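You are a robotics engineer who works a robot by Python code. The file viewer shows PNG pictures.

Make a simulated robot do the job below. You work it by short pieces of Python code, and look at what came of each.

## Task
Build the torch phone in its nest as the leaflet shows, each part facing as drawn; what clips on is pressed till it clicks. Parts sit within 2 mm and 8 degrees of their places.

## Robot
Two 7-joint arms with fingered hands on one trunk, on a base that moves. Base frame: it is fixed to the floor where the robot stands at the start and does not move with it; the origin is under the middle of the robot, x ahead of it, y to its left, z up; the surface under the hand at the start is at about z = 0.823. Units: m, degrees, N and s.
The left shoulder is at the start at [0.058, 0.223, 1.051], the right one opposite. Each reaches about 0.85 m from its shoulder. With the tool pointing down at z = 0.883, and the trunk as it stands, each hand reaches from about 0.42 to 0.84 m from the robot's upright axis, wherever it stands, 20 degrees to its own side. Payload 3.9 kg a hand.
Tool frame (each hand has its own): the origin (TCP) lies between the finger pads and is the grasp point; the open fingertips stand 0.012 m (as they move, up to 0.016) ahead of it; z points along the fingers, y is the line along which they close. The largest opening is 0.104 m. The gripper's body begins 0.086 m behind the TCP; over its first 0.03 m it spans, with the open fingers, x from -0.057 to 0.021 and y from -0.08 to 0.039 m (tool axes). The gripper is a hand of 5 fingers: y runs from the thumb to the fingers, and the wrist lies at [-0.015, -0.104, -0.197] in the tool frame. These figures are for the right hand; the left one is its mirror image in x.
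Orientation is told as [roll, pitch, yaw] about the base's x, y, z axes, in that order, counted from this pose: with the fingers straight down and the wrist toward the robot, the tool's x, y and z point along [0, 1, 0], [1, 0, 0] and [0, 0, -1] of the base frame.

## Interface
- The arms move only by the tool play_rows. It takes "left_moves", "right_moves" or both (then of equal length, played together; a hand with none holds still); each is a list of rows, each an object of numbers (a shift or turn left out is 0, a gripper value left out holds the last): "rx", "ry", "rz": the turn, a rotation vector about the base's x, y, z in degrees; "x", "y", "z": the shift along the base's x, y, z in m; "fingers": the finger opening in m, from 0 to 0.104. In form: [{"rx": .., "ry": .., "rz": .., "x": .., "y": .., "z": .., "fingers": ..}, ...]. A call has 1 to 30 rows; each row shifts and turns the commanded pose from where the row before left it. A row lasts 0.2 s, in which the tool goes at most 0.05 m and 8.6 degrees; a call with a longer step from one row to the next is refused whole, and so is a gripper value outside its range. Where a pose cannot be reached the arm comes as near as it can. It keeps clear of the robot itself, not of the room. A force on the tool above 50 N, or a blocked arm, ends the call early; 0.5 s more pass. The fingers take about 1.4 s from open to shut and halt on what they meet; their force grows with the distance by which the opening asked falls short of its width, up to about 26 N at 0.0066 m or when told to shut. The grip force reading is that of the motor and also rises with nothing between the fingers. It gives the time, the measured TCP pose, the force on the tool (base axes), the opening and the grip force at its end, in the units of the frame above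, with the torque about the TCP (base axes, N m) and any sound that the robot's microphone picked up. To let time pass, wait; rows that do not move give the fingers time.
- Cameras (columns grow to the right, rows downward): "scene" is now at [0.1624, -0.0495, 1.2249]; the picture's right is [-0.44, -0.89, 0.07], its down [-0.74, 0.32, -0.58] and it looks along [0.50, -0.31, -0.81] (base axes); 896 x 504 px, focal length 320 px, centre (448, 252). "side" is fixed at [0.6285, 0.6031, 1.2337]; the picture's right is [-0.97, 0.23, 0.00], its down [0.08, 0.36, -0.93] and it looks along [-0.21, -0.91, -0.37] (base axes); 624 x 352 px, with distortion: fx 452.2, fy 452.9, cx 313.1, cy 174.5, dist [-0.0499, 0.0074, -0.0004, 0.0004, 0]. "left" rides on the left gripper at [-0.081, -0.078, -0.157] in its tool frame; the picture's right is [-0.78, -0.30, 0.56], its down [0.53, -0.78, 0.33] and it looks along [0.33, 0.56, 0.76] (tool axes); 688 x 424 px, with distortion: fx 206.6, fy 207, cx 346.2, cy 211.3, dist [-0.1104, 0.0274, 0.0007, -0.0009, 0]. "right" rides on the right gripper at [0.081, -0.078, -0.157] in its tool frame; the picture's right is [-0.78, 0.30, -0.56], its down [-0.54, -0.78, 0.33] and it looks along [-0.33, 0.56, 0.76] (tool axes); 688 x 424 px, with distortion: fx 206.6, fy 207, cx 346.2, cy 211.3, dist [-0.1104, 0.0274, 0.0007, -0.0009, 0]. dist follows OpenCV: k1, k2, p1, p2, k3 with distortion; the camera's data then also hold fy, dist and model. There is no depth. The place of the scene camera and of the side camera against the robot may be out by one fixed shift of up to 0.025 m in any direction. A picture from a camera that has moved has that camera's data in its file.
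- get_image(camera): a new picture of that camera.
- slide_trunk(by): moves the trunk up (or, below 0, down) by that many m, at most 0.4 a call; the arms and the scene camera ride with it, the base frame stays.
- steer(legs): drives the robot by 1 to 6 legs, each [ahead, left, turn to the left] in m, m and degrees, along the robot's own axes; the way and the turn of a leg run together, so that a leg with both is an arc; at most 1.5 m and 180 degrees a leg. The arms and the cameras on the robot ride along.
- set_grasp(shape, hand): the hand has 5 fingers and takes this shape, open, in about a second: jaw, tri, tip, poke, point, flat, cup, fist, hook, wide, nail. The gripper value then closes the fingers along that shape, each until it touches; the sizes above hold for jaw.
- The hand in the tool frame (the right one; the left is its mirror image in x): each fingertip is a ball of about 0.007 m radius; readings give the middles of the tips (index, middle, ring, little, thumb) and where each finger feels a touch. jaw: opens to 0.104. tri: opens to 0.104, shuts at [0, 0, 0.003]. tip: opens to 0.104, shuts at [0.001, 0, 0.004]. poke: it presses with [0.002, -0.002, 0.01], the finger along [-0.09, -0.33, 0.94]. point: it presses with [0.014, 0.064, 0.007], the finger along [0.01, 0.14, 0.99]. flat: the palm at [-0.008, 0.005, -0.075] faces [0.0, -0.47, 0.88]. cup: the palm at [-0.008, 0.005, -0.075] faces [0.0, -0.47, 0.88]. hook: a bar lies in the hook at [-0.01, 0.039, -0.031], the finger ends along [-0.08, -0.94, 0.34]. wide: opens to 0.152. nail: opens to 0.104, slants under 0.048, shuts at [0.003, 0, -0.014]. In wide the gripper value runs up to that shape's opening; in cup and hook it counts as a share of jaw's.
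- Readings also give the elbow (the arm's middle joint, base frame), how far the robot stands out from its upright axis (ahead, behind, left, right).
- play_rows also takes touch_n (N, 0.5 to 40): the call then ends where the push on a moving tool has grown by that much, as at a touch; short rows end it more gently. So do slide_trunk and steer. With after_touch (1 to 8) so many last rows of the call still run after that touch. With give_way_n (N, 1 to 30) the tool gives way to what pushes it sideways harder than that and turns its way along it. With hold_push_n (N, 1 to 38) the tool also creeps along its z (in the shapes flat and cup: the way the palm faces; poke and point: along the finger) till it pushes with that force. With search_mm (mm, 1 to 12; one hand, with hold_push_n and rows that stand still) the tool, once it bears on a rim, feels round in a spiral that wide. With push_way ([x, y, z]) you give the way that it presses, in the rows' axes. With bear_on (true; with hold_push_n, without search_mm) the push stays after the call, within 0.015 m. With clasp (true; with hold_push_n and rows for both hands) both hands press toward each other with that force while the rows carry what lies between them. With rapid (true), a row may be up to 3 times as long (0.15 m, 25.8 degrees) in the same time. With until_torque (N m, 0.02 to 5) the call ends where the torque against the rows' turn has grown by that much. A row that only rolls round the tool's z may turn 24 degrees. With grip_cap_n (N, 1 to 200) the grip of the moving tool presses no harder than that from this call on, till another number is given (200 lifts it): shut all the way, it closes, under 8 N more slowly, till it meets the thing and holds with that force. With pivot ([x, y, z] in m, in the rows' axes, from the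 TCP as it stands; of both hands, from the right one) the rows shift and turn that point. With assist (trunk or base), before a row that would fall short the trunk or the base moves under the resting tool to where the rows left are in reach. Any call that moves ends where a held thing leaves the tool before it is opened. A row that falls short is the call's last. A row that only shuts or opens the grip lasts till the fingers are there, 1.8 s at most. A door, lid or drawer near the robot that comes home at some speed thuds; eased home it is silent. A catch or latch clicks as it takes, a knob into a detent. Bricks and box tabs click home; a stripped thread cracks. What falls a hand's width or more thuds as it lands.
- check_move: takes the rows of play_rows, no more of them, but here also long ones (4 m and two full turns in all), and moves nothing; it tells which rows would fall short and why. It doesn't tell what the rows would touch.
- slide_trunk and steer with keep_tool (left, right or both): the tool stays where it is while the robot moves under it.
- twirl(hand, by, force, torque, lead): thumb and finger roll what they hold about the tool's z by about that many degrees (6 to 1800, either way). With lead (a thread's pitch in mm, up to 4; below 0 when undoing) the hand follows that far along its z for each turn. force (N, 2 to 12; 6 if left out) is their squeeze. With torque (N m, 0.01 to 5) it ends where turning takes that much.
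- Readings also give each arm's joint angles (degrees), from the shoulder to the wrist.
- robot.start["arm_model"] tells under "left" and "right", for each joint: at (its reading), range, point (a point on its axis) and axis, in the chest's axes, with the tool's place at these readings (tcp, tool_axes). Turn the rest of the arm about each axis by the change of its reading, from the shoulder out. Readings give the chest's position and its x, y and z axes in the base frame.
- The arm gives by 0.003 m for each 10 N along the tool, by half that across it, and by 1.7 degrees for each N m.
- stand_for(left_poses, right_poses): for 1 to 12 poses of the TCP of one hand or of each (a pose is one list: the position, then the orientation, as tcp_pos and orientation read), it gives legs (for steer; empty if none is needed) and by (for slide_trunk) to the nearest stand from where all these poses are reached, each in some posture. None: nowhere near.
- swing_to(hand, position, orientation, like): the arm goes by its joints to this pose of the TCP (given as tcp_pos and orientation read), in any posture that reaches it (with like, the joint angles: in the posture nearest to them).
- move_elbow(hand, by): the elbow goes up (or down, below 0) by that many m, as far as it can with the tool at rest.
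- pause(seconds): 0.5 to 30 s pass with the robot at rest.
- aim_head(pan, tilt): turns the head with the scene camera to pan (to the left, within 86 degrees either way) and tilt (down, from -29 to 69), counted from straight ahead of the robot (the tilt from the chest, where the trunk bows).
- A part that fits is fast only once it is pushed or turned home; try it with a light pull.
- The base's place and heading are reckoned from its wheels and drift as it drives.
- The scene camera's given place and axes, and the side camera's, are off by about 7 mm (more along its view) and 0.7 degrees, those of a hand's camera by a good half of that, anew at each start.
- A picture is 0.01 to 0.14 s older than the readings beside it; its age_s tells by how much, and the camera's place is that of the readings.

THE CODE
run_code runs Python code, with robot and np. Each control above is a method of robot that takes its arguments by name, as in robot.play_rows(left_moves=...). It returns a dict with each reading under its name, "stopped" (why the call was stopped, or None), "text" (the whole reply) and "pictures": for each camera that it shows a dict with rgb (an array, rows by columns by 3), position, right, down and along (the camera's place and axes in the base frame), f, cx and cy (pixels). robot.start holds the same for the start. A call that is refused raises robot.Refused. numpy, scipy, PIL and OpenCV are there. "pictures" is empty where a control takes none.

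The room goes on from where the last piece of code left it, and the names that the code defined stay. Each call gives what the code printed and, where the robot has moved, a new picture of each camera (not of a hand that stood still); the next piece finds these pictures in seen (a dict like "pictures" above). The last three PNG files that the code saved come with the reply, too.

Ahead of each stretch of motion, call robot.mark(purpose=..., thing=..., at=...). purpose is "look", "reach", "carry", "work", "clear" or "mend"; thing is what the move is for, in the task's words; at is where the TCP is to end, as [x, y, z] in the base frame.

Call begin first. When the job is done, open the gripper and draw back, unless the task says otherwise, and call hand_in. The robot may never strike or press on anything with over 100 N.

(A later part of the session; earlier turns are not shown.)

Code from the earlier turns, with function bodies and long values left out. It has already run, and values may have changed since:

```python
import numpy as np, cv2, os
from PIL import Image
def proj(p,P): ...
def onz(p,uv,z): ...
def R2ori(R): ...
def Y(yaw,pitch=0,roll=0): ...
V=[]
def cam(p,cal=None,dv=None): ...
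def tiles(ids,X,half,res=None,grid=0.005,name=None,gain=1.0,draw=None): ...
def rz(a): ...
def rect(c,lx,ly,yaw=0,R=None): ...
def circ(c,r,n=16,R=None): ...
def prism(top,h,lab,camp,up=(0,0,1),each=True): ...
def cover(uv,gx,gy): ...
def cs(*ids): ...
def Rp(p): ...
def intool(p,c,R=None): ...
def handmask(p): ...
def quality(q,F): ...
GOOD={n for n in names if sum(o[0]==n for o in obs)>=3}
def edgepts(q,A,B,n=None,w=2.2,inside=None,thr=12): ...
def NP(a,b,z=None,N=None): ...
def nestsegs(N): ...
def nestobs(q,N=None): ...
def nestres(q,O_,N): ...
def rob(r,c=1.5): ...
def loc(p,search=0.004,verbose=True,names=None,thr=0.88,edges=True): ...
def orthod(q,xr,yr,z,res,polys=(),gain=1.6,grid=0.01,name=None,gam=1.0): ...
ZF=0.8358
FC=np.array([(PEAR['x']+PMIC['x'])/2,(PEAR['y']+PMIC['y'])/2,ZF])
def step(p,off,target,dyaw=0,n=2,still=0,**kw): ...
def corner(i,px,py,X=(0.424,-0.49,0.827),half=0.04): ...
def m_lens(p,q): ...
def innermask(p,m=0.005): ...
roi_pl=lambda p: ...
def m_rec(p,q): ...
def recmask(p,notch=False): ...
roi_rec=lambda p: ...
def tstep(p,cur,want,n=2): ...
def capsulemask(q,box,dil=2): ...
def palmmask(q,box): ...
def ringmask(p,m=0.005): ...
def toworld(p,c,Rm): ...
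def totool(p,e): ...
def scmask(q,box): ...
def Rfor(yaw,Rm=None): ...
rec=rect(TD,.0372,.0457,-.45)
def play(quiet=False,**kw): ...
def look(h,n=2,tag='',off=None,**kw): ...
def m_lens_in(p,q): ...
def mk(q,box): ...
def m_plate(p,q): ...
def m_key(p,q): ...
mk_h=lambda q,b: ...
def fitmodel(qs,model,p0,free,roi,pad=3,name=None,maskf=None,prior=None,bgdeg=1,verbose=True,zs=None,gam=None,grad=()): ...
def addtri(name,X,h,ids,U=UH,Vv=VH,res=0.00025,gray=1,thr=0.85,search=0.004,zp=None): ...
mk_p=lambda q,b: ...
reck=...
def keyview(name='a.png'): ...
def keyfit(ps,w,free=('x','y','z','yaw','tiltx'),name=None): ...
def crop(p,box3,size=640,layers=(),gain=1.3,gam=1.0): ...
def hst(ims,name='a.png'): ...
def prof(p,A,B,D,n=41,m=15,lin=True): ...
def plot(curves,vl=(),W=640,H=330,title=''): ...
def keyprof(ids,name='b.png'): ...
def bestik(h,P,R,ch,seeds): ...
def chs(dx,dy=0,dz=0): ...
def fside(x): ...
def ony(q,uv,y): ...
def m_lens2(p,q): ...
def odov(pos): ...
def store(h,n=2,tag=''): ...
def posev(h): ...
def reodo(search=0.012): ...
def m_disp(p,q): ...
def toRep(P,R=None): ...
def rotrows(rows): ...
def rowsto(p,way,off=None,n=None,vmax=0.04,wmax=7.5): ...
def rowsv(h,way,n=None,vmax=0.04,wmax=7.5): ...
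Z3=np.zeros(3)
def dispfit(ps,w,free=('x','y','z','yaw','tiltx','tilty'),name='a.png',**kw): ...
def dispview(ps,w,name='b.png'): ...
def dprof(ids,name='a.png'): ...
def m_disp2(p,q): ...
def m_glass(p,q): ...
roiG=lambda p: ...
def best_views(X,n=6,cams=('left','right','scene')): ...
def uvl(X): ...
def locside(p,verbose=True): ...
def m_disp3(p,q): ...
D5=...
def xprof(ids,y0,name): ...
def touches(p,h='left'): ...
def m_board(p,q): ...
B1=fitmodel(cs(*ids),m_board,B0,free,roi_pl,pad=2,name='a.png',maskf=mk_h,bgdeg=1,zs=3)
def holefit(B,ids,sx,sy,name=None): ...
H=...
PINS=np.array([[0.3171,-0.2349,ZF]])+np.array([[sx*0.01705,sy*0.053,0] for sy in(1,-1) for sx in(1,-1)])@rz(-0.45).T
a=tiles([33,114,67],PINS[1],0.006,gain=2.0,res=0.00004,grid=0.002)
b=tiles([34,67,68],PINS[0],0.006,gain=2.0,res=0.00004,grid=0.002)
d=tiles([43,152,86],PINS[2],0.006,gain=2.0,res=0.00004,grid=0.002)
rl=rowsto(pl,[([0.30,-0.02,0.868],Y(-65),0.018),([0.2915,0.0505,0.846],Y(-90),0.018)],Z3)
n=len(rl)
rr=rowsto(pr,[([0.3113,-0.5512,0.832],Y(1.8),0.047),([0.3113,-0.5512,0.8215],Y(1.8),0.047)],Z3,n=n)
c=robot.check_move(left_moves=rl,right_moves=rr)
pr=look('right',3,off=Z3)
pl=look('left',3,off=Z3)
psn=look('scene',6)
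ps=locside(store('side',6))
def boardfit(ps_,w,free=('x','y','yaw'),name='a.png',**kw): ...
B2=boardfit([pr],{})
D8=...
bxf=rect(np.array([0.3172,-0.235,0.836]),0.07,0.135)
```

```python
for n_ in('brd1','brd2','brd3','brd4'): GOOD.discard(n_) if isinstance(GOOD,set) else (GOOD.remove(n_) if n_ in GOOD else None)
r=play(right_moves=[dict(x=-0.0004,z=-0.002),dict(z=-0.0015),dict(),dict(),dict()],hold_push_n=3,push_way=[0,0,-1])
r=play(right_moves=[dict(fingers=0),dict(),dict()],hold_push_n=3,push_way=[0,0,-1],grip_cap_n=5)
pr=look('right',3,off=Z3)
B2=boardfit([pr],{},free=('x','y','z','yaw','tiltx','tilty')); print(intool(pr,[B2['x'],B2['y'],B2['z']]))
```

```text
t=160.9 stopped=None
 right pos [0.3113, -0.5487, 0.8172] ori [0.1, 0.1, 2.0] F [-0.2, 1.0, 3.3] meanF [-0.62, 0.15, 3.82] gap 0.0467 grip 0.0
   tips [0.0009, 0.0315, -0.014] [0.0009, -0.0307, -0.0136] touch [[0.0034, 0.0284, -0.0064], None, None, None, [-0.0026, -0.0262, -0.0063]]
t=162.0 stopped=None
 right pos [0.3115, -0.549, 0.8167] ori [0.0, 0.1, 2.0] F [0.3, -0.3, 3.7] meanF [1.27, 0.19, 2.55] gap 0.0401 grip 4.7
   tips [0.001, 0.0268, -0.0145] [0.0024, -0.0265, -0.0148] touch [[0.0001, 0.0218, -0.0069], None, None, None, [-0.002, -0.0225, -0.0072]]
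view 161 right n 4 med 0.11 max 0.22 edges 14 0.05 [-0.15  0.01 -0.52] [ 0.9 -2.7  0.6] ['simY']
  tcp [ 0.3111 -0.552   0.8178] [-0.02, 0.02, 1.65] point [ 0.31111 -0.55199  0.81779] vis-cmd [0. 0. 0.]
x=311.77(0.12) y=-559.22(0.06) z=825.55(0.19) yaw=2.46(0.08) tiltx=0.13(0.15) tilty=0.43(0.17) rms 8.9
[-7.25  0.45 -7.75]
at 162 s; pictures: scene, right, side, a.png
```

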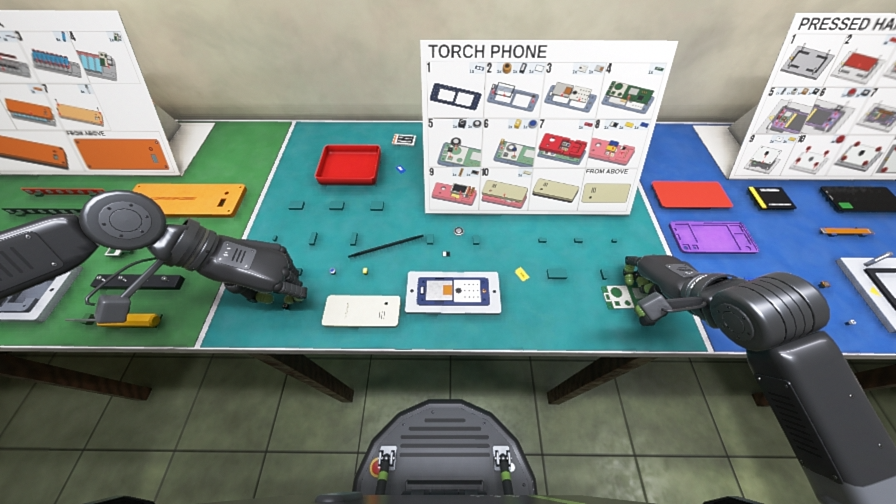

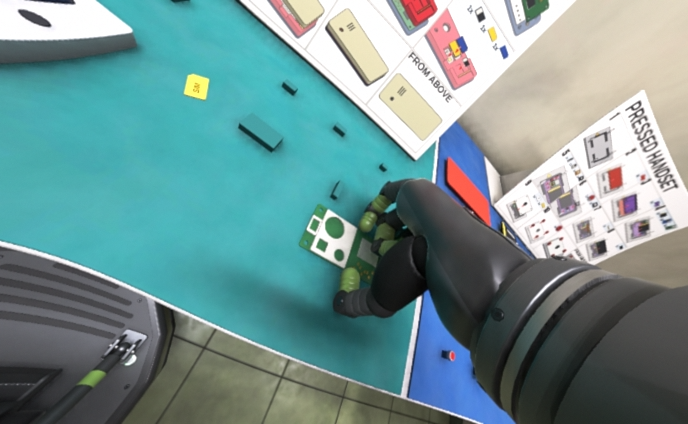

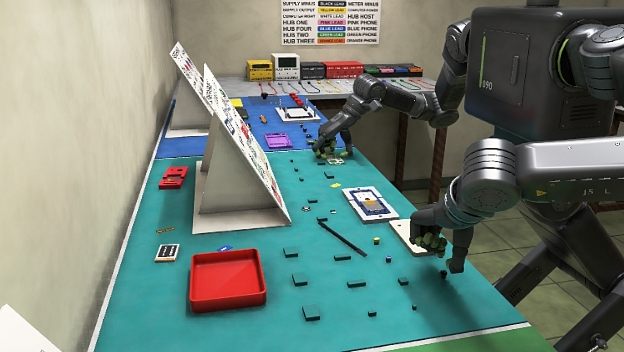

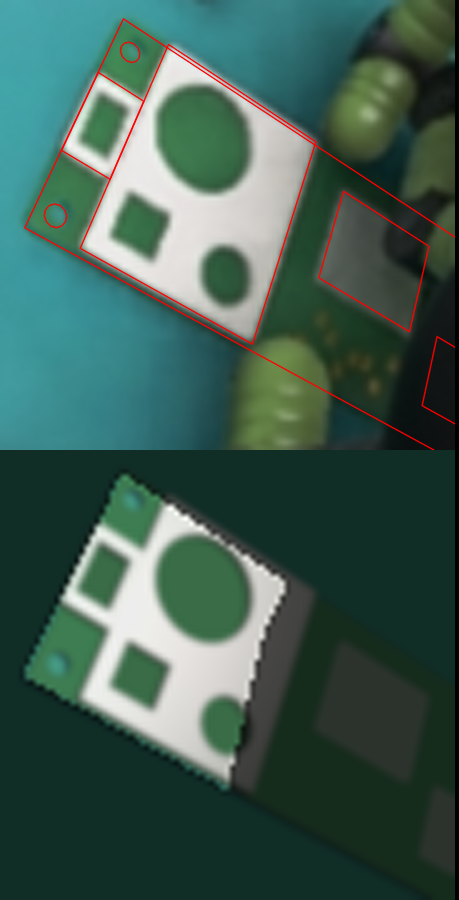

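```python
robot.mark(purpose='carry',thing='board',at=[0.317,-0.2275,0.831])
r=play(right_moves=[dict(z=0.004),dict(z=0.008),dict(z=0.008),dict(z=0.008),dict()])
pr=look('right',3,off=Z3)
CH,RH=totool(V[161],B2); w=toworld(pr,CH,RH)
B3=boardfit([pr],w,free=('x','y','z','yaw','tiltx','tilty')); print(intool(pr,[B3['x'],B3['y'],B3['z']]))
```

```text
t=163.3 stopped=None
 right pos [0.3107, -0.548, 0.8435] ori [0.0, 0.2, 2.0] F [-0.1, 0.3, 0.5] meanF None gap 0.0382 grip 4.8
   tips [0.0018, 0.0268, -0.0137] [0.0024, -0.0265, -0.0148] touch [[-0.0035, 0.0223, -0.0068], None, None, None, [-0.0021, -0.0217, -0.0084]]
view 162 right n 7 med 0.12 max 0.28 edges 26 0.08 [ 0.02  0.03 -0.41] [ 1.4 -2.4  0.7] ['screwR', 'simY']
  tcp [ 0.3113 -0.5518  0.8443] [0.09, 0.08, 1.68] point [ 0.31132 -0.55181  0.84426] vis-cmd [ 0.2  0.2 -1.5]
x=312.05(0.13) y=-558.73(0.07) z=852.23(0.21) yaw=2.41(0.08) tiltx=-1.35(0.17) tilty=0.74(0.17) rms 9.2
[-6.93  0.52 -7.99]
at 163 s; pictures: scene, right, side, a.png
```

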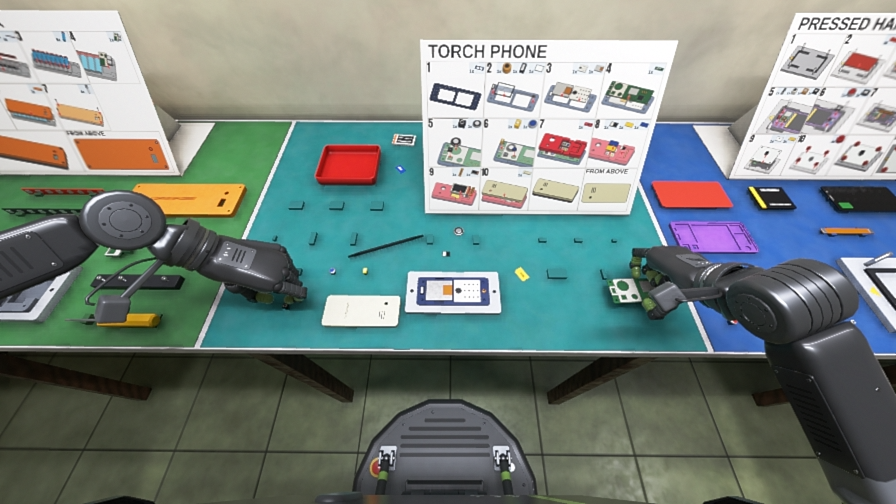

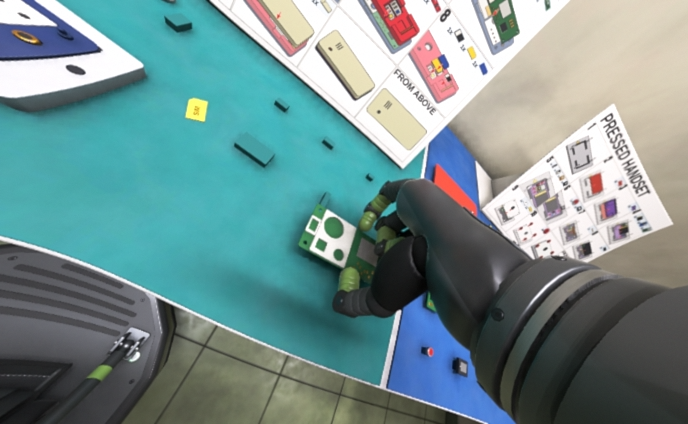

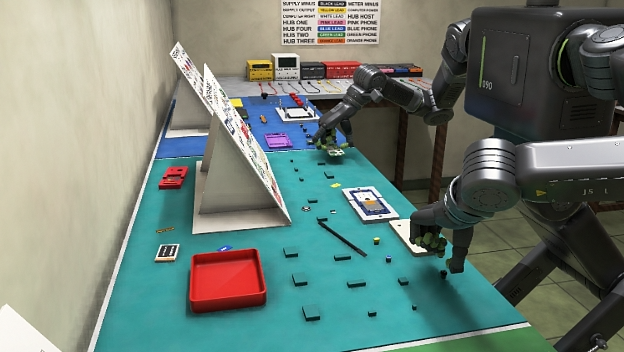

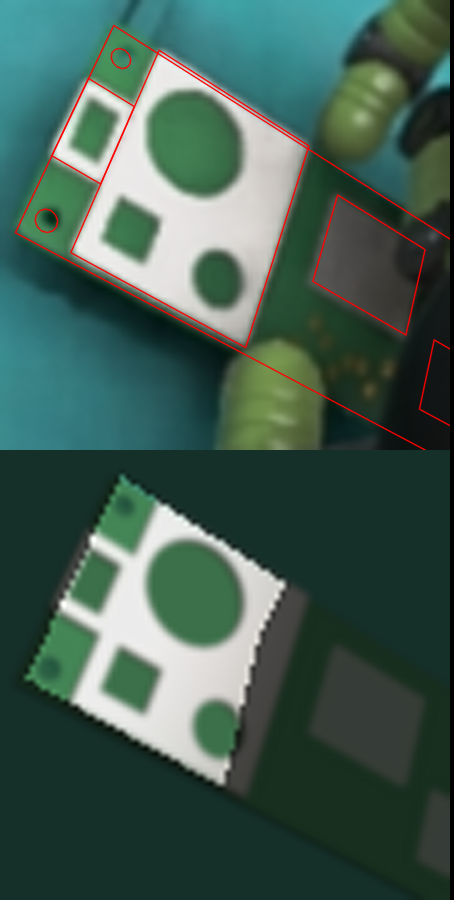

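```python
def framefit(ps_,name=None):
    def md(p,q):
        return prism(rect([p['x'],p['y'],ZF],p['lx'],p['ly'],p['yaw']),0.0021,'f',q['position'],each=False)
    def ringm(q,b):
        gx,gy=np.meshgrid(np.arange(b[0],b[2]).astype(np.float32),np.arange(b[1],b[3]).astype(np.float32))
        m=cover(proj(q,rect([FC[0],FC[1],ZF],0.0475,0.1195,-0.45)),gx,gy)>0.3
        for cx in(-1,1):
            m|=cover(proj(q,rect([FC[0]+cx*0.026,FC[1],ZF],0.02,0.046,-0.45)),gx,gy)>0.3
            for cy in(-1,1): m|=cover(proj(q,rect([FC[0]+cx*0.026,FC[1]+cy*0.062,ZF],0.009,0.009,-0.45)),gx,gy)>0.3
        return m
    return fitmodel([cam(p) for p in ps_],md,dict(x=FC[0],y=FC[1],yaw=-0.45,lx=0.0525,ly=0.1245,blur=1.0),['x','y','yaw','lx','ly'],lambda p:rect([FC[0],FC[1],ZF],0.058,0.130,-0.45),pad=0,name=name,maskf=ringm,bgdeg=2,grad=('f',))
for i in(103,159,86,154): f_=framefit([V[i]])
for i in(103,159,86,154): k=keyfit([V[i]],dict(x=.31704,y=-.2597,z=0.8364,yaw=-0.45,tiltx=0,tilty=0),free=('x','y','yaw'))
CH,RH=totool(pr,B3)
TB=np.array([0.3173,-0.2352,0.8381])
RT=Rfor(-0.45); print(np.round(R2ori(RT),2))
rows=rowsto(pr,[([0.313,-0.50,0.868],RT),([0.317,-0.27,0.866],RT),([TB[0],TB[1],0.8485],RT)],CH,vmax=0.033)
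c=robot.check_move(right_moves=rows); print(len(rows),c['text'][:60])
```

```text
x=316.90(0.07) y=-235.01(0.05) yaw=-0.65(0.05) lx=53.57(0.16) ly=124.93(0.12) rms 9.7
x=316.82(0.03) y=-235.05(0.04) yaw=-0.16(0.04) lx=53.61(0.07) ly=125.00(0.09) rms 7.8
x=316.54(0.08) y=-235.08(0.16) yaw=-0.23(0.08) lx=54.10(0.08) ly=126.44(0.33) rms 6.3
x=316.51(0.05) y=-236.18(0.10) yaw=-0.36(0.05) lx=54.22(0.09) ly=123.63(0.21) rms 10.9
x=317.07(0.06) y=-259.44(0.07) yaw=-0.72(0.25) rms 7.3
x=317.33(0.06) y=-259.22(0.05) yaw=-0.23(0.22) rms 7.1
x=317.02(0.03) y=-259.67(0.03) yaw=-0.52(0.11) rms 6.2
x=317.22(0.01) y=-259.48(0.01) yaw=-0.63(0.05) rms 5.0
[ 1.45 -0.64 -1.2 ]
11 every row is in reach
right fingertips at the last pose, as
at 163 s; pictures: scene, side
```

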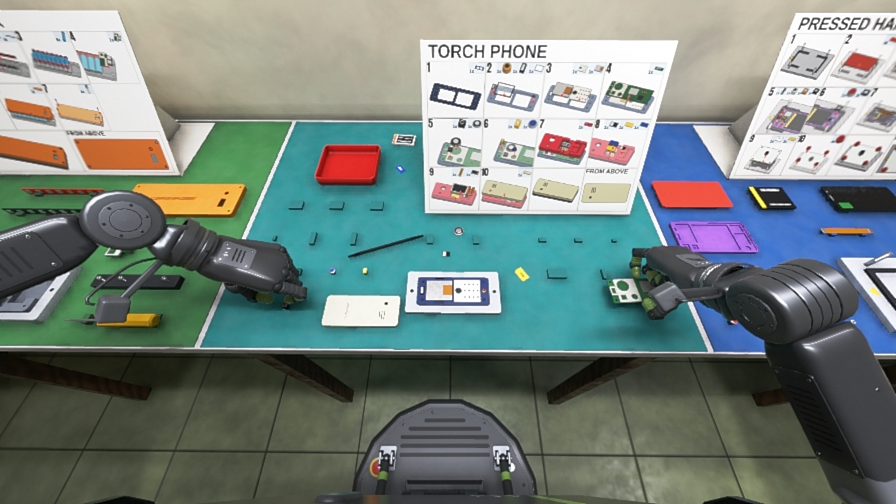

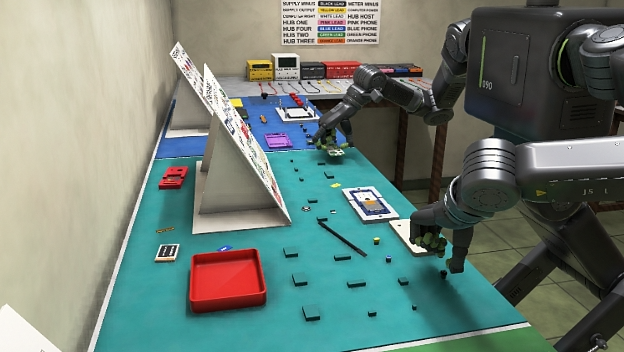

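```python
r=play(right_moves=rows+[dict()])
pr=look('right',4,off=CH); psn=look('scene',4); ps=locside(store('side',4)); pl=look('left',3,off=Z3)
w=toworld(pr,CH,RH); print({k:round(float(v),4) for k,v in w.items()})
B3=boardfit([pr],w,free=('x','y','z','yaw','tiltx','tilty')); print(intool(pr,[B3['x'],B3['y'],B3['z']]))
def boardview(ps_,B,name='b.png',size=600):
    bxb=np.vstack([rect([0.3172,-0.235,0.836],0.06,0.13),rect([0.3172,-0.235,B['z']],0.06,0.13)])
    hst([crop(p,bxb,gam=0.7,gain=1.0,size=size,layers=[l for l in m_board(B,cam(p)) if l[0] in('g','w','t')]+[('r',rect([0.3173,-0.2349,ZF],0.0525,0.1245,-0.45),None)]) for p in ps_],name)
boardview([psn,pl,ps],B3)
```

```text
t=164.3 stopped=stopped in row 3 (right hand): the held thing left the tool; the commanded pose is now the measured one
 right pos [0.3117, -0.5068, 0.8536] ori [0.9, -0.5, 0.3] F [0.0, -0.6, 0.1] meanF None gap 0.0241 grip 0.1
   tips [0.0016, 0.0173, -0.0127] [0.0017, -0.0217, -0.0148] touch None
 stopped in row 3 (right hand): the held thing left the tool; the commanded pose is now the measured one
view 163 right n 10 med 0.12 max 0.26 edges 37 0.07 [-0.01  0.05 -0.43] [ 0.3 -1.1 -0.1] ['screwR', 'simY', 'sd', 'spk']
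  tcp [ 0.3124 -0.5099  0.8547] [0.93, -0.57, -0.17] point [ 0.31279 -0.51695  0.86261] vis-cmd [0. 0. 0.]
view 164 scene n 34 med 0.06 max 0.63 edges 80 0.11 [-0.04  0.02 -0.59] [ 2.8  0.8 -0.1] ['screwL', 'screwR', 'covhole', 'simY', 'sd', 'spudL', 'spudR']
view 165 side n 0 med 0.00 max 0.00 edges 80 0.14 [-0.34  0.31  0.13] [ 6.6 -0.   4.1] []
view 166 left n 17 med 0.09 max 0.26 edges 80 0.15 [-0.05 -0.11 -0.47] [ 4.7 -2.1 -0.5] ['screwL', 'covhole']
  tcp [0.2923 0.0489 0.8459] [0.23, -0.02, -90.03] point [0.29232 0.04887 0.84591] vis-cmd [ 2.9 -1.4 -0.5]
{'x': 0.3128, 'y': -0.5169, 'z': 0.8626, 'tiltx': -0.5155, 'tilty': 0.077, 'yaw': 0.5693}
x=324.49(1.28) y=-521.44(0.90) z=846.78(2.34) yaw=3.24(0.88) tiltx=-17.07(3.35) tilty=-24.64(2.61) rms 37.5
[-11.65  12.07   7.89]
at 165 s; pictures: scene, right, side, a.png, b.png
```

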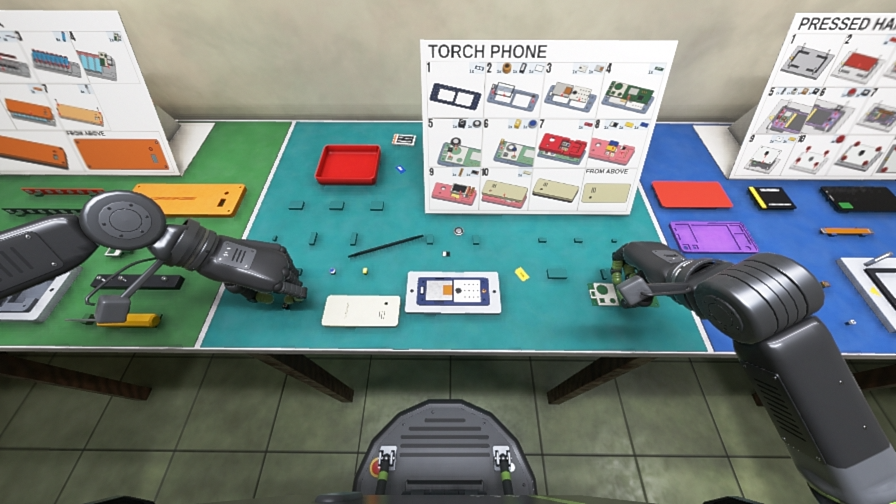

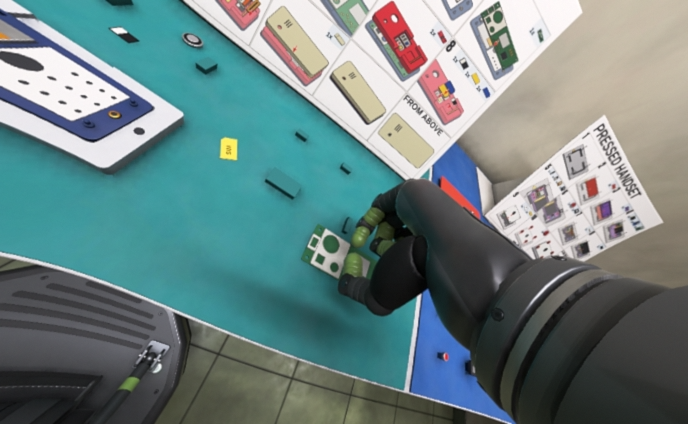

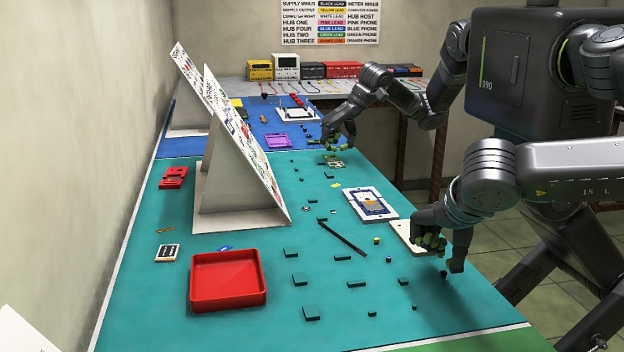

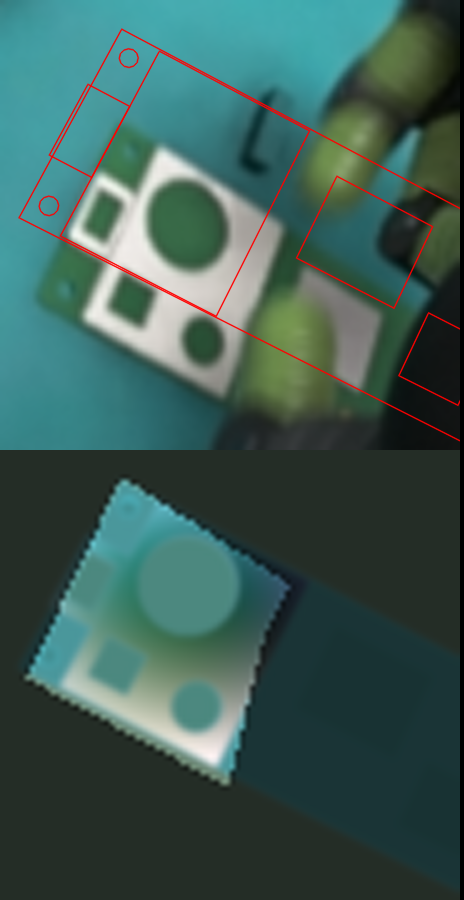

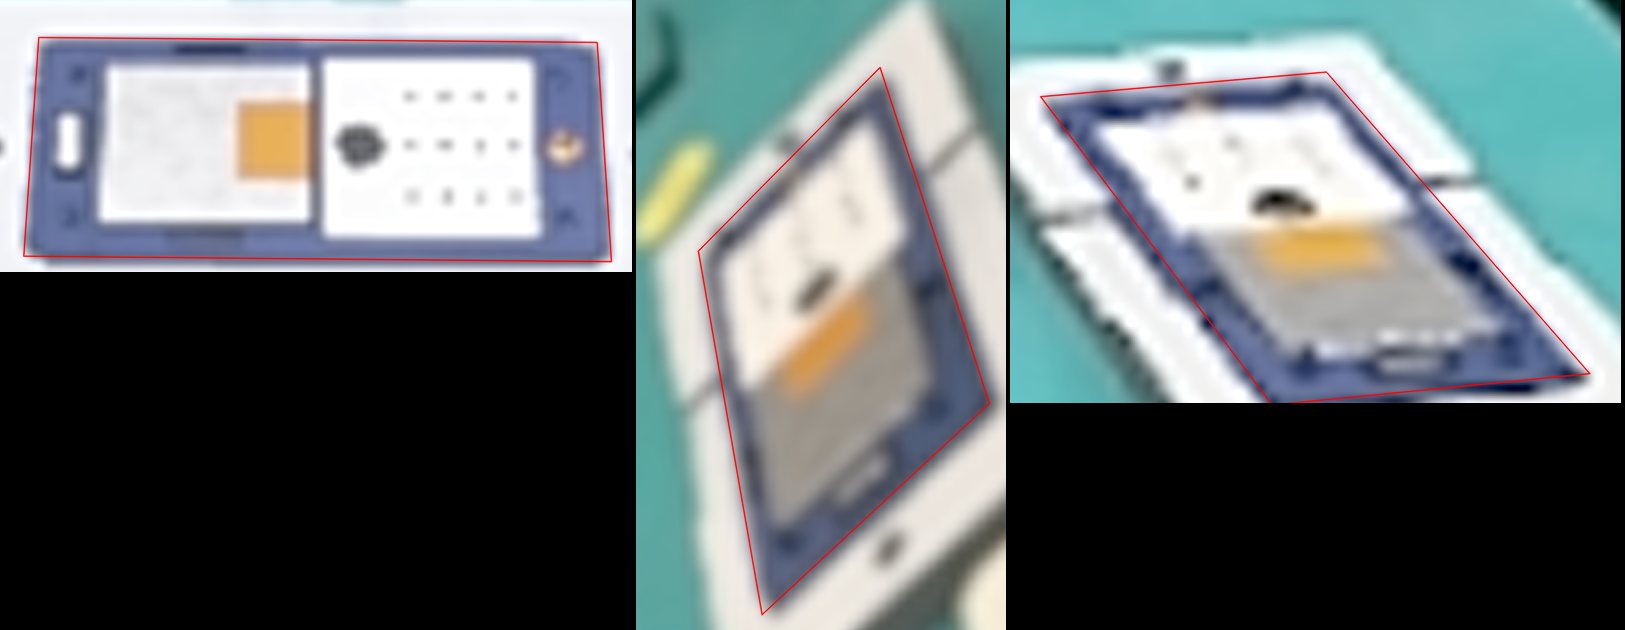

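```python
q=cam(pr); X=onz(q,np.array([[331,244.],[320,259.]]),0.8268); print(X)
R_=rz(2.0); c0=X[0]-R_@[B1['px1'],B1['py1'],0]
B2=boardfit([pr],dict(x=c0[0],y=c0[1],yaw=2.0),free=('x','y','yaw'))
B2=boardfit([pr],B2,free=('x','y','yaw'))
B4=boardfit([pr],B2,free=('x','y','z','yaw','tiltx','tilty'),name=None)
orthod(q,(0.27,0.40),(-0.61,-0.45),0.825,0.0002,polys=[roi_pl(B2)],gain=1.2,name='b.png')
```

```text
[[ 0.32385179 -0.50025016  0.8268    ]
 [ 0.30316514 -0.4949697   0.8268    ]]
x=315.26(0.05) y=-535.13(0.02) yaw=-1.00(0.06) rms 7.6
x=315.28(0.05) y=-535.13(0.02) yaw=-0.98(0.06) rms 7.7
x=315.23(0.14) y=-535.06(0.10) z=824.78(0.25) yaw=-0.95(0.09) tiltx=0.09(0.20) tilty=-0.06(0.21) rms 7.7
at 165 s; pictures: a.png, b.png
```

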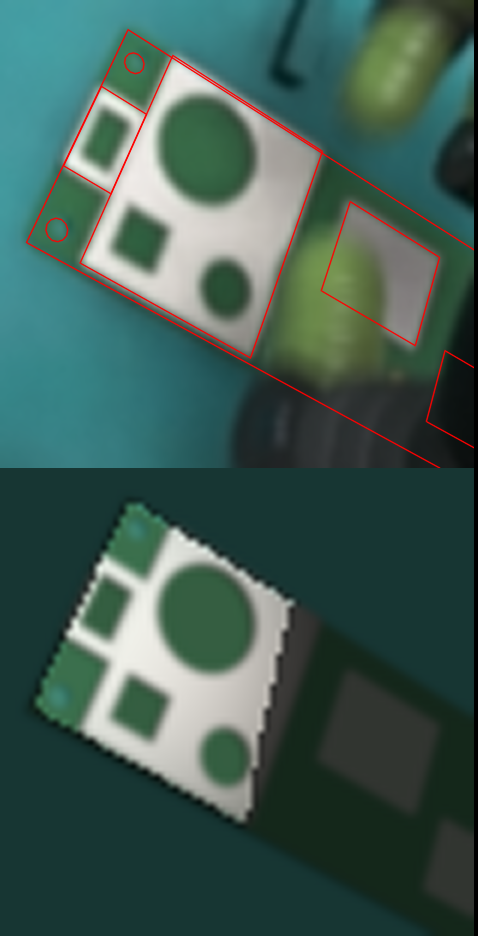

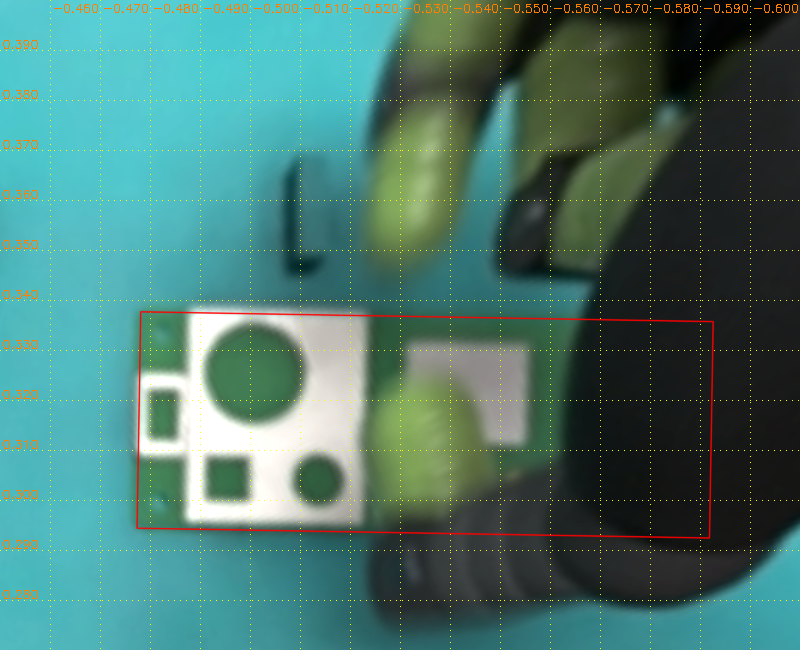

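```python
robot.mark(purpose='mend',thing='board',at=[0.316,-0.524,0.817])
for i in(95,93,163): print(i,np.round(cam(V[i])['position'],3))
tiles([95,93,163],[0.355,-0.510,0.8303],0.016,name='b.png',gain=1.5)
RG=Y(-0.7,-1.0)
rows=rowsto(pr,[([0.3157,-0.5245,0.842],RG,0.047),([0.3157,-0.5245,0.834],RG,0.047)],Z3,n=4)
r=play(right_moves=rows+[dict()])
pr=look('right',3,off=Z3)
B2=boardfit([pr],B2,free=('x','y','yaw'),name=None); print(intool(pr,[B2['x'],B2['y'],B2['z']]))
```

```text
95 [ 0.237 -0.227  1.34 ]
93 [ 0.284 -0.573  1.089]
163 [ 0.23  -0.424  1.016]
t=166.6 stopped=None
 right pos [0.3153, -0.5209, 0.8337] ori [-0.1, -0.5, -0.2] F [-0.6, -0.4, -0.6] meanF None gap 0.0468 grip 0.0
   tips [0.0013, 0.0304, -0.0135] [0.0007, -0.0311, -0.0133] touch None
view 167 right n 8 med 0.16 max 0.86 edges 29 0.12 [ 0.18  0.03 -0.34] [ 1.9 -2.5  0.8] ['screwR', 'simY']
  tcp [ 0.3157 -0.525   0.8344] [-0.06, -0.63, -0.5] point [ 0.31571 -0.52497  0.83437] vis-cmd [-0.1 -0.5  0.4]
x=315.50(0.04) y=-535.35(0.02) yaw=-0.80(0.05) rms 8.8
[-10.37  -0.22   9.73]
at 167 s; pictures: scene, right, side, b.png
```

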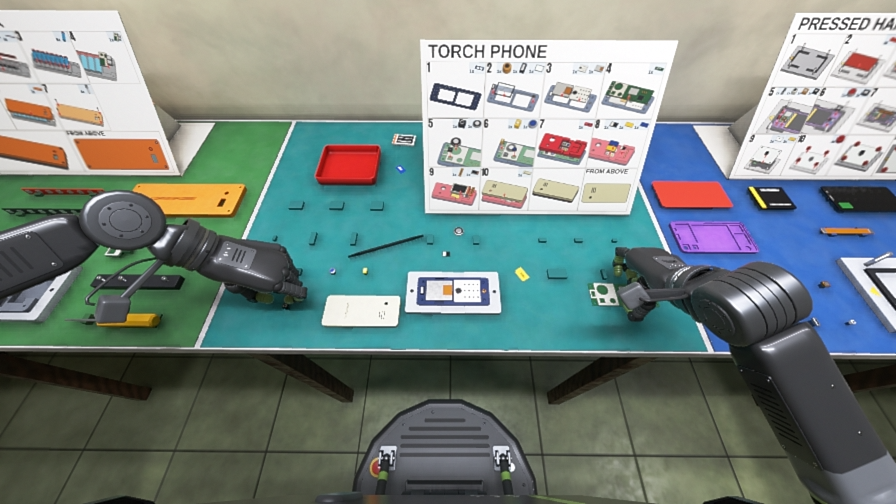

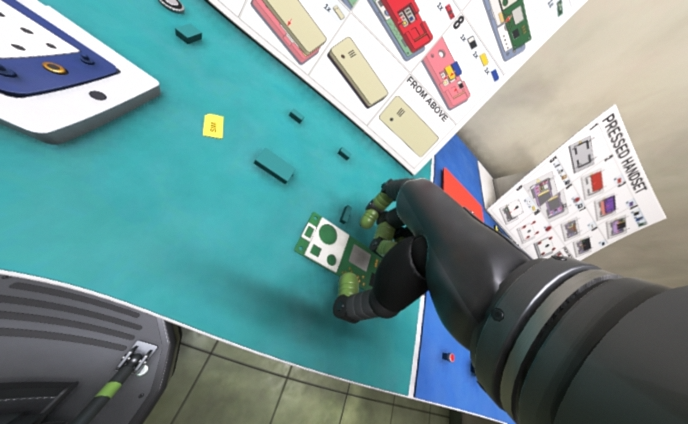

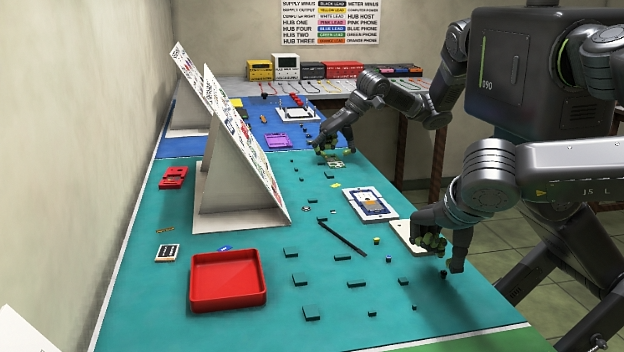

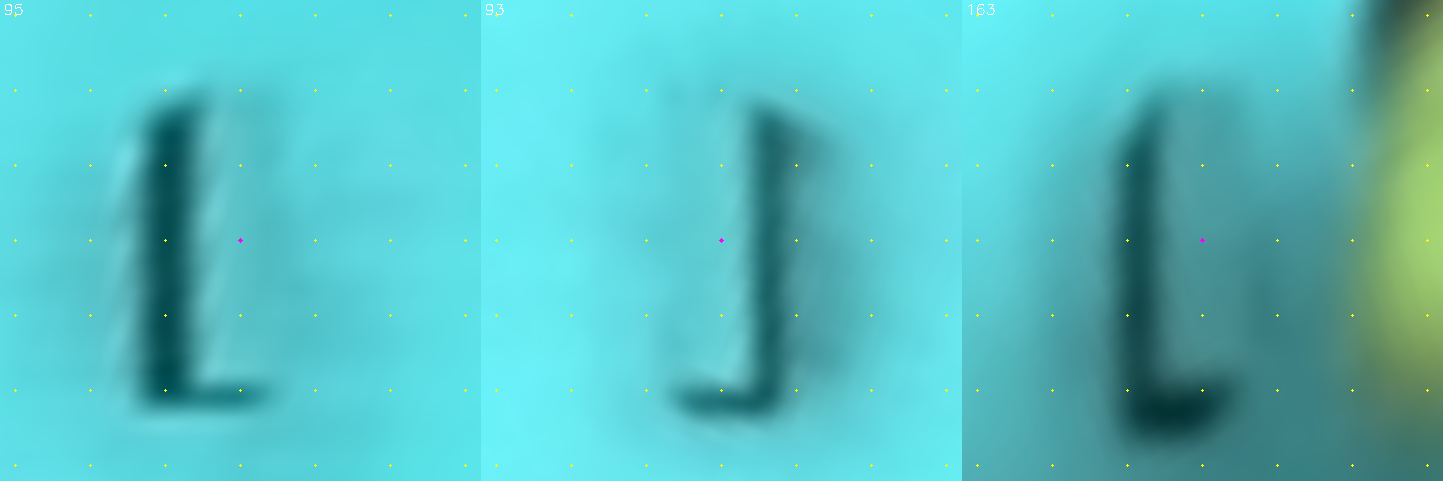

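```python
r=play(right_moves=[dict(x=0.0004,y=0.0004,z=-0.008,ry=-0.5),dict(z=-0.007)],quiet=True)
r=play(right_moves=[dict(z=-0.0015),dict(),dict(),dict()],hold_push_n=6,push_way=[0,0,-1])
r=play(right_moves=[dict(fingers=0),dict(),dict(),dict()],hold_push_n=6,push_way=[0,0,-1],grip_cap_n=6)
pr=look('right',3,off=Z3)
B3=boardfit([pr],B2,free=('x','y','z','yaw','tiltx','tilty')); print(intool(pr,[B3['x'],B3['y'],B3['z']]))
```

```text
t=168.5 stopped=None
 right pos [0.3154, -0.5215, 0.8176] ori [-0.4, -1.2, -0.1] F [-2.2, -1.0, 5.2] meanF [-1.68, 0.02, 6.93] gap 0.0466 grip 0.0
   tips [0.0013, 0.0304, -0.0135] [0.0012, -0.0306, -0.016] touch [None, None, None, None, [-0.0028, -0.0259, -0.0061]]
t=170.4 stopped=None
 right pos [0.3155, -0.5213, 0.8174] ori [-0.3, -1.4, -0.3] F [-2.2, -0.3, 4.6] meanF [-2.16, -0.76, 5.84] gap 0.0366 grip 5.9
   tips [0.0023, 0.0248, -0.0131] [0.0004, -0.0274, -0.0149] touch [[0.0029, 0.0206, -0.0086], None, None, None, [-0.0019, -0.023, -0.0078]]
view 168 right n 7 med 0.10 max 0.77 edges 25 0.11 [ 0.17 -0.15 -0.37] [ 1.4 -2.2  1.2] ['screwR', 'simY']
  tcp [ 0.3159 -0.5237  0.8175] [-0.17, -1.49, -0.5] point [ 0.31586 -0.52368  0.81749] vis-cmd [0. 0. 0.]
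x=315.71(0.14) y=-535.01(0.08) z=824.78(0.21) yaw=0.31(0.08) tiltx=-0.06(0.16) tilty=-0.27(0.17) rms 8.4
[-11.35   0.14  -7.26]
at 170 s; pictures: scene, right, side, a.png
```

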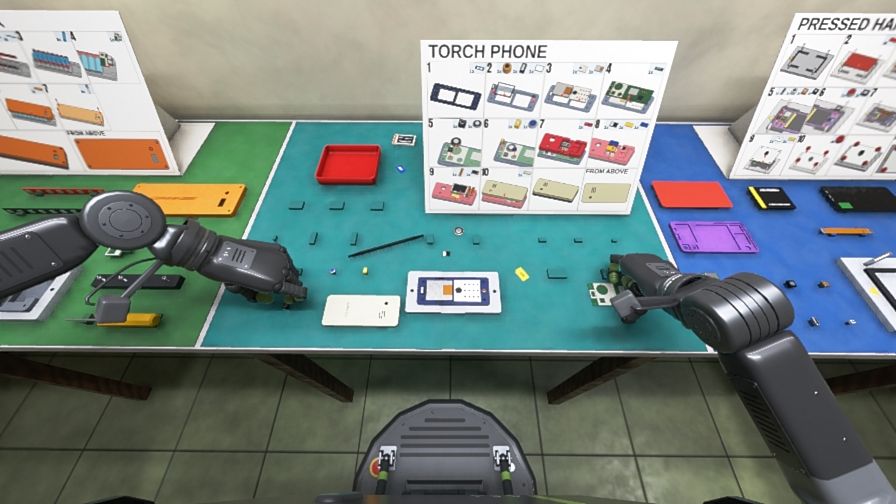

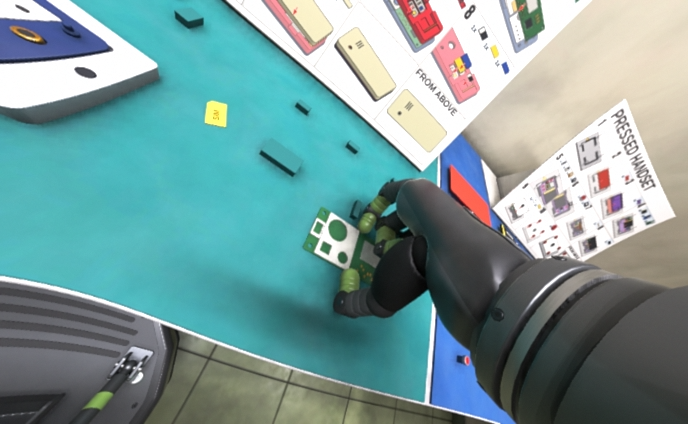

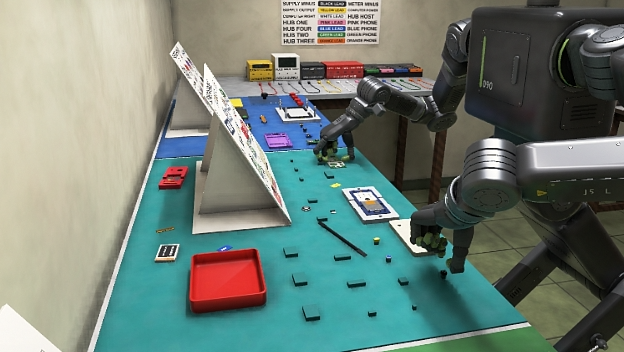

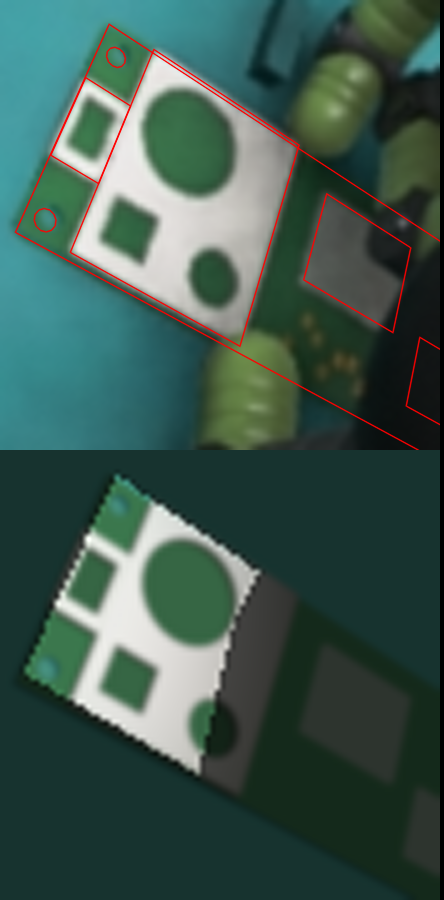

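```python
r=play(right_moves=[dict(z=0.003),dict(z=0.004),dict(),dict(),dict(),dict(),dict()])
pr=look('right',3,off=Z3)
CH,RH=totool(V[168],B3); w=toworld(pr,CH,RH)
B3=boardfit([pr],w,free=('x','y','z','yaw','tiltx','tilty')); print(intool(pr,[B3['x'],B3['y'],B3['z']]))
```

```text
t=171.9 stopped=None
 right pos [0.3153, -0.52, 0.8225] ori [-0.3, -1.1, -0.3] F [0.9, 0.0, 0.0] meanF [0.18, 0.12, -0.13] gap 0.0362 grip 6.0
   tips [0.0023, 0.0248, -0.0131] [0.0021, -0.0264, -0.014] touch [[0.0021, 0.0216, -0.0068], None, None, None, [-0.0021, -0.0221, -0.0072]]
view 169 right n 6 med 0.09 max 0.18 edges 26 0.13 [ 0.07 -0.13 -0.35] [ 1.8 -2.4  1.1] ['screwR', 'simY']
  tcp [ 0.3159 -0.5237  0.8227] [-0.23, -1.32, -0.52] point [ 0.31585 -0.52369  0.82266] vis-cmd [-0.  -0.  -1.8]
x=315.96(0.13) y=-534.88(0.07) z=829.57(0.20) yaw=-0.06(0.07) tiltx=-0.56(0.15) tilty=-0.08(0.16) rms 8.0
[-11.22   0.36  -6.86]
at 172 s; pictures: scene, right, side, a.png
```

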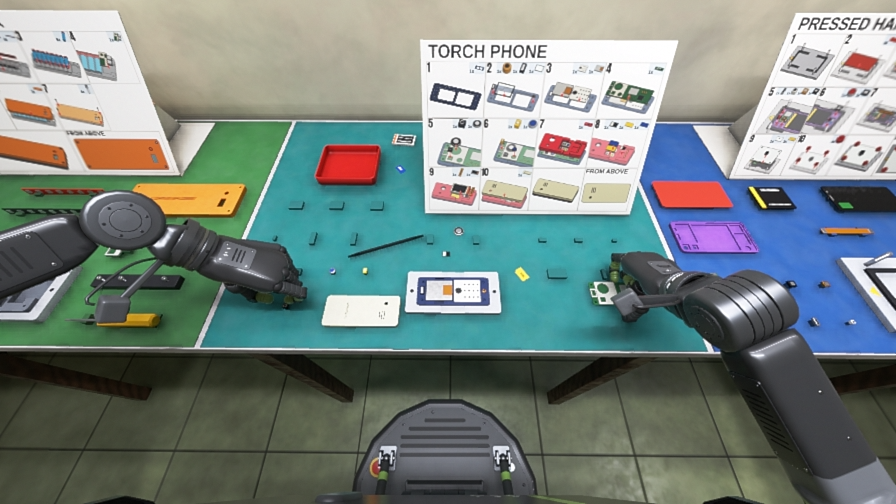

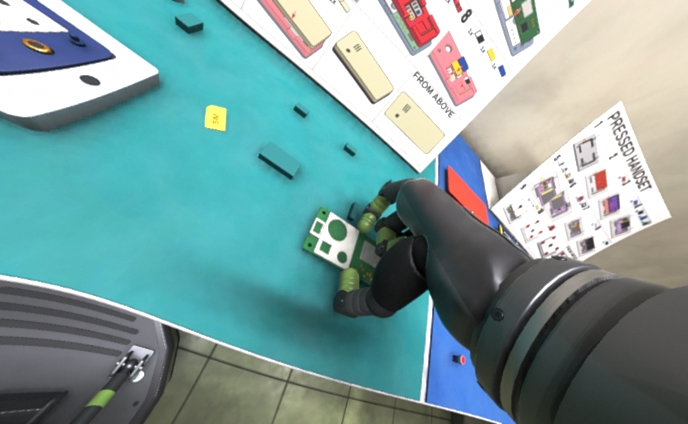

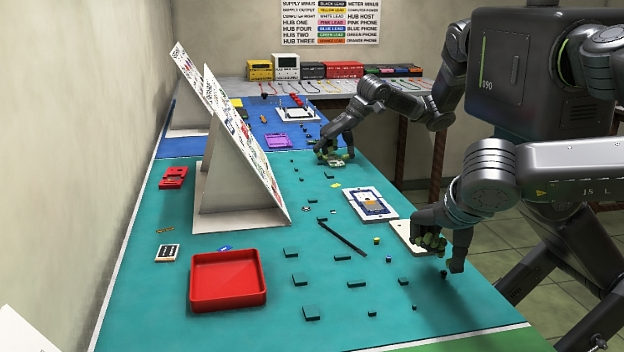

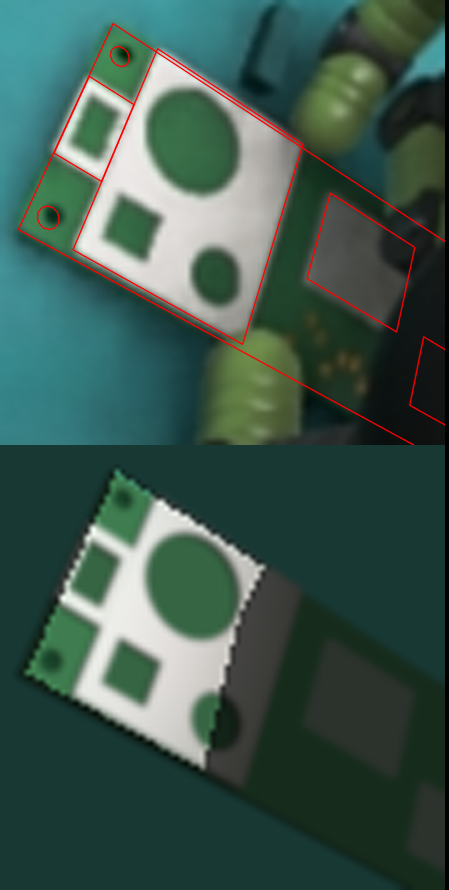

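```python
robot.mark(purpose='carry',thing='board',at=[0.317,-0.224,0.831])
CH,RH=totool(pr,B3); RT=Rfor(-0.42); print(np.round(R2ori(RT),2))
def ease(rows,k=2):
    """halve the first and last row for a soft start and stop"""
    def split(w,fr): return [{kk:(v*f if kk!='fingers' else v) for kk,v in w.items()} for f in fr]
    return split(rows[0],[0.35,0.65])+rows[1:-1]+split(rows[-1],[0.65,0.35])
rows=[dict(z=0.005),dict(z=0.008)]+ease(rowsto(pr,[([0.3165,-0.50,0.8365],RT),([TB[0],TB[1],0.8345],RT)],CH,vmax=0.03))
r=play(right_moves=rows+[dict()])
pr=look('right',4,off=CH); psn=look('scene',4); ps=locside(store('side',4)); pl=look('left',3,off=Z3)
w=toworld(pr,CH,RH); print({k:round(float(v),4) for k,v in w.items()})
B3=boardfit([pr],w,free=('x','y','z','yaw','tiltx','tilty')); print(intool(pr,[B3['x'],B3['y'],B3['z']]))
boardview([psn,pl,ps],B3)
```

```text
[ 0.32 -1.24 -0.9 ]
t=175.7 stopped=None
 right pos [0.3157, -0.2205, 0.8386] ori [0.1, -1.2, -0.7] F [-0.5, 0.3, -0.9] meanF None gap 0.0361 grip 6.0
   tips [0.0023, 0.0248, -0.0131] [0.0021, -0.0264, -0.014] touch [[0.0023, 0.0213, -0.0081], None, None, None, [-0.0014, -0.0217, -0.0072]]
view 170 right n 26 med 0.12 max 1.08 edges 43 0.07 [ 0.03 -0.21 -0.51] [ 4.7 -2.4  0.1] ['screwL', 'covhole', 'covgrill', 'spk', 'spudL', 'spudR']
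  tcp [ 0.3172 -0.2238  0.8386] [0.2, -1.39, -1.21] point [ 0.31715 -0.23506  0.84545] vis-cmd [ 3.1  0.1 -3.9]
view 171 scene n 31 med 0.07 max 0.56 edges 48 0.13 [-0.08  0.04 -0.61] [ 3.1  1.1 -0.1] ['covhole', 'simY', 'spudL', 'spudR']
view 172 side n 0 med 0.00 max 0.00 edges 73 0.20 [-0.42  0.31  0.13] [7.9 3.  4.6] []
view 173 left n 16 med 0.08 max 0.24 edges 53 0.13 [ 0.01 -0.1  -0.51] [ 5.  -2.2 -0.3] ['covhole']
  tcp [0.2931 0.0496 0.8456] [0.14, -0.11, -90.13] point [0.29306 0.04964 0.84565] vis-cmd [ 3.6 -0.7 -0.8]
{'x': 0.3172, 'y': -0.2351, 'z': 0.8454, 'tiltx': -0.1219, 'tilty': -0.1477, 'yaw': -0.7346}
x=317.19(0.14) y=-234.90(0.08) z=845.27(0.22) yaw=-0.35(0.08) tiltx=1.82(0.16) tilty=0.03(0.17) rms 8.8
[-11.06   0.39  -6.68]
at 176 s; pictures: scene, right, side, a.png, b.png
```

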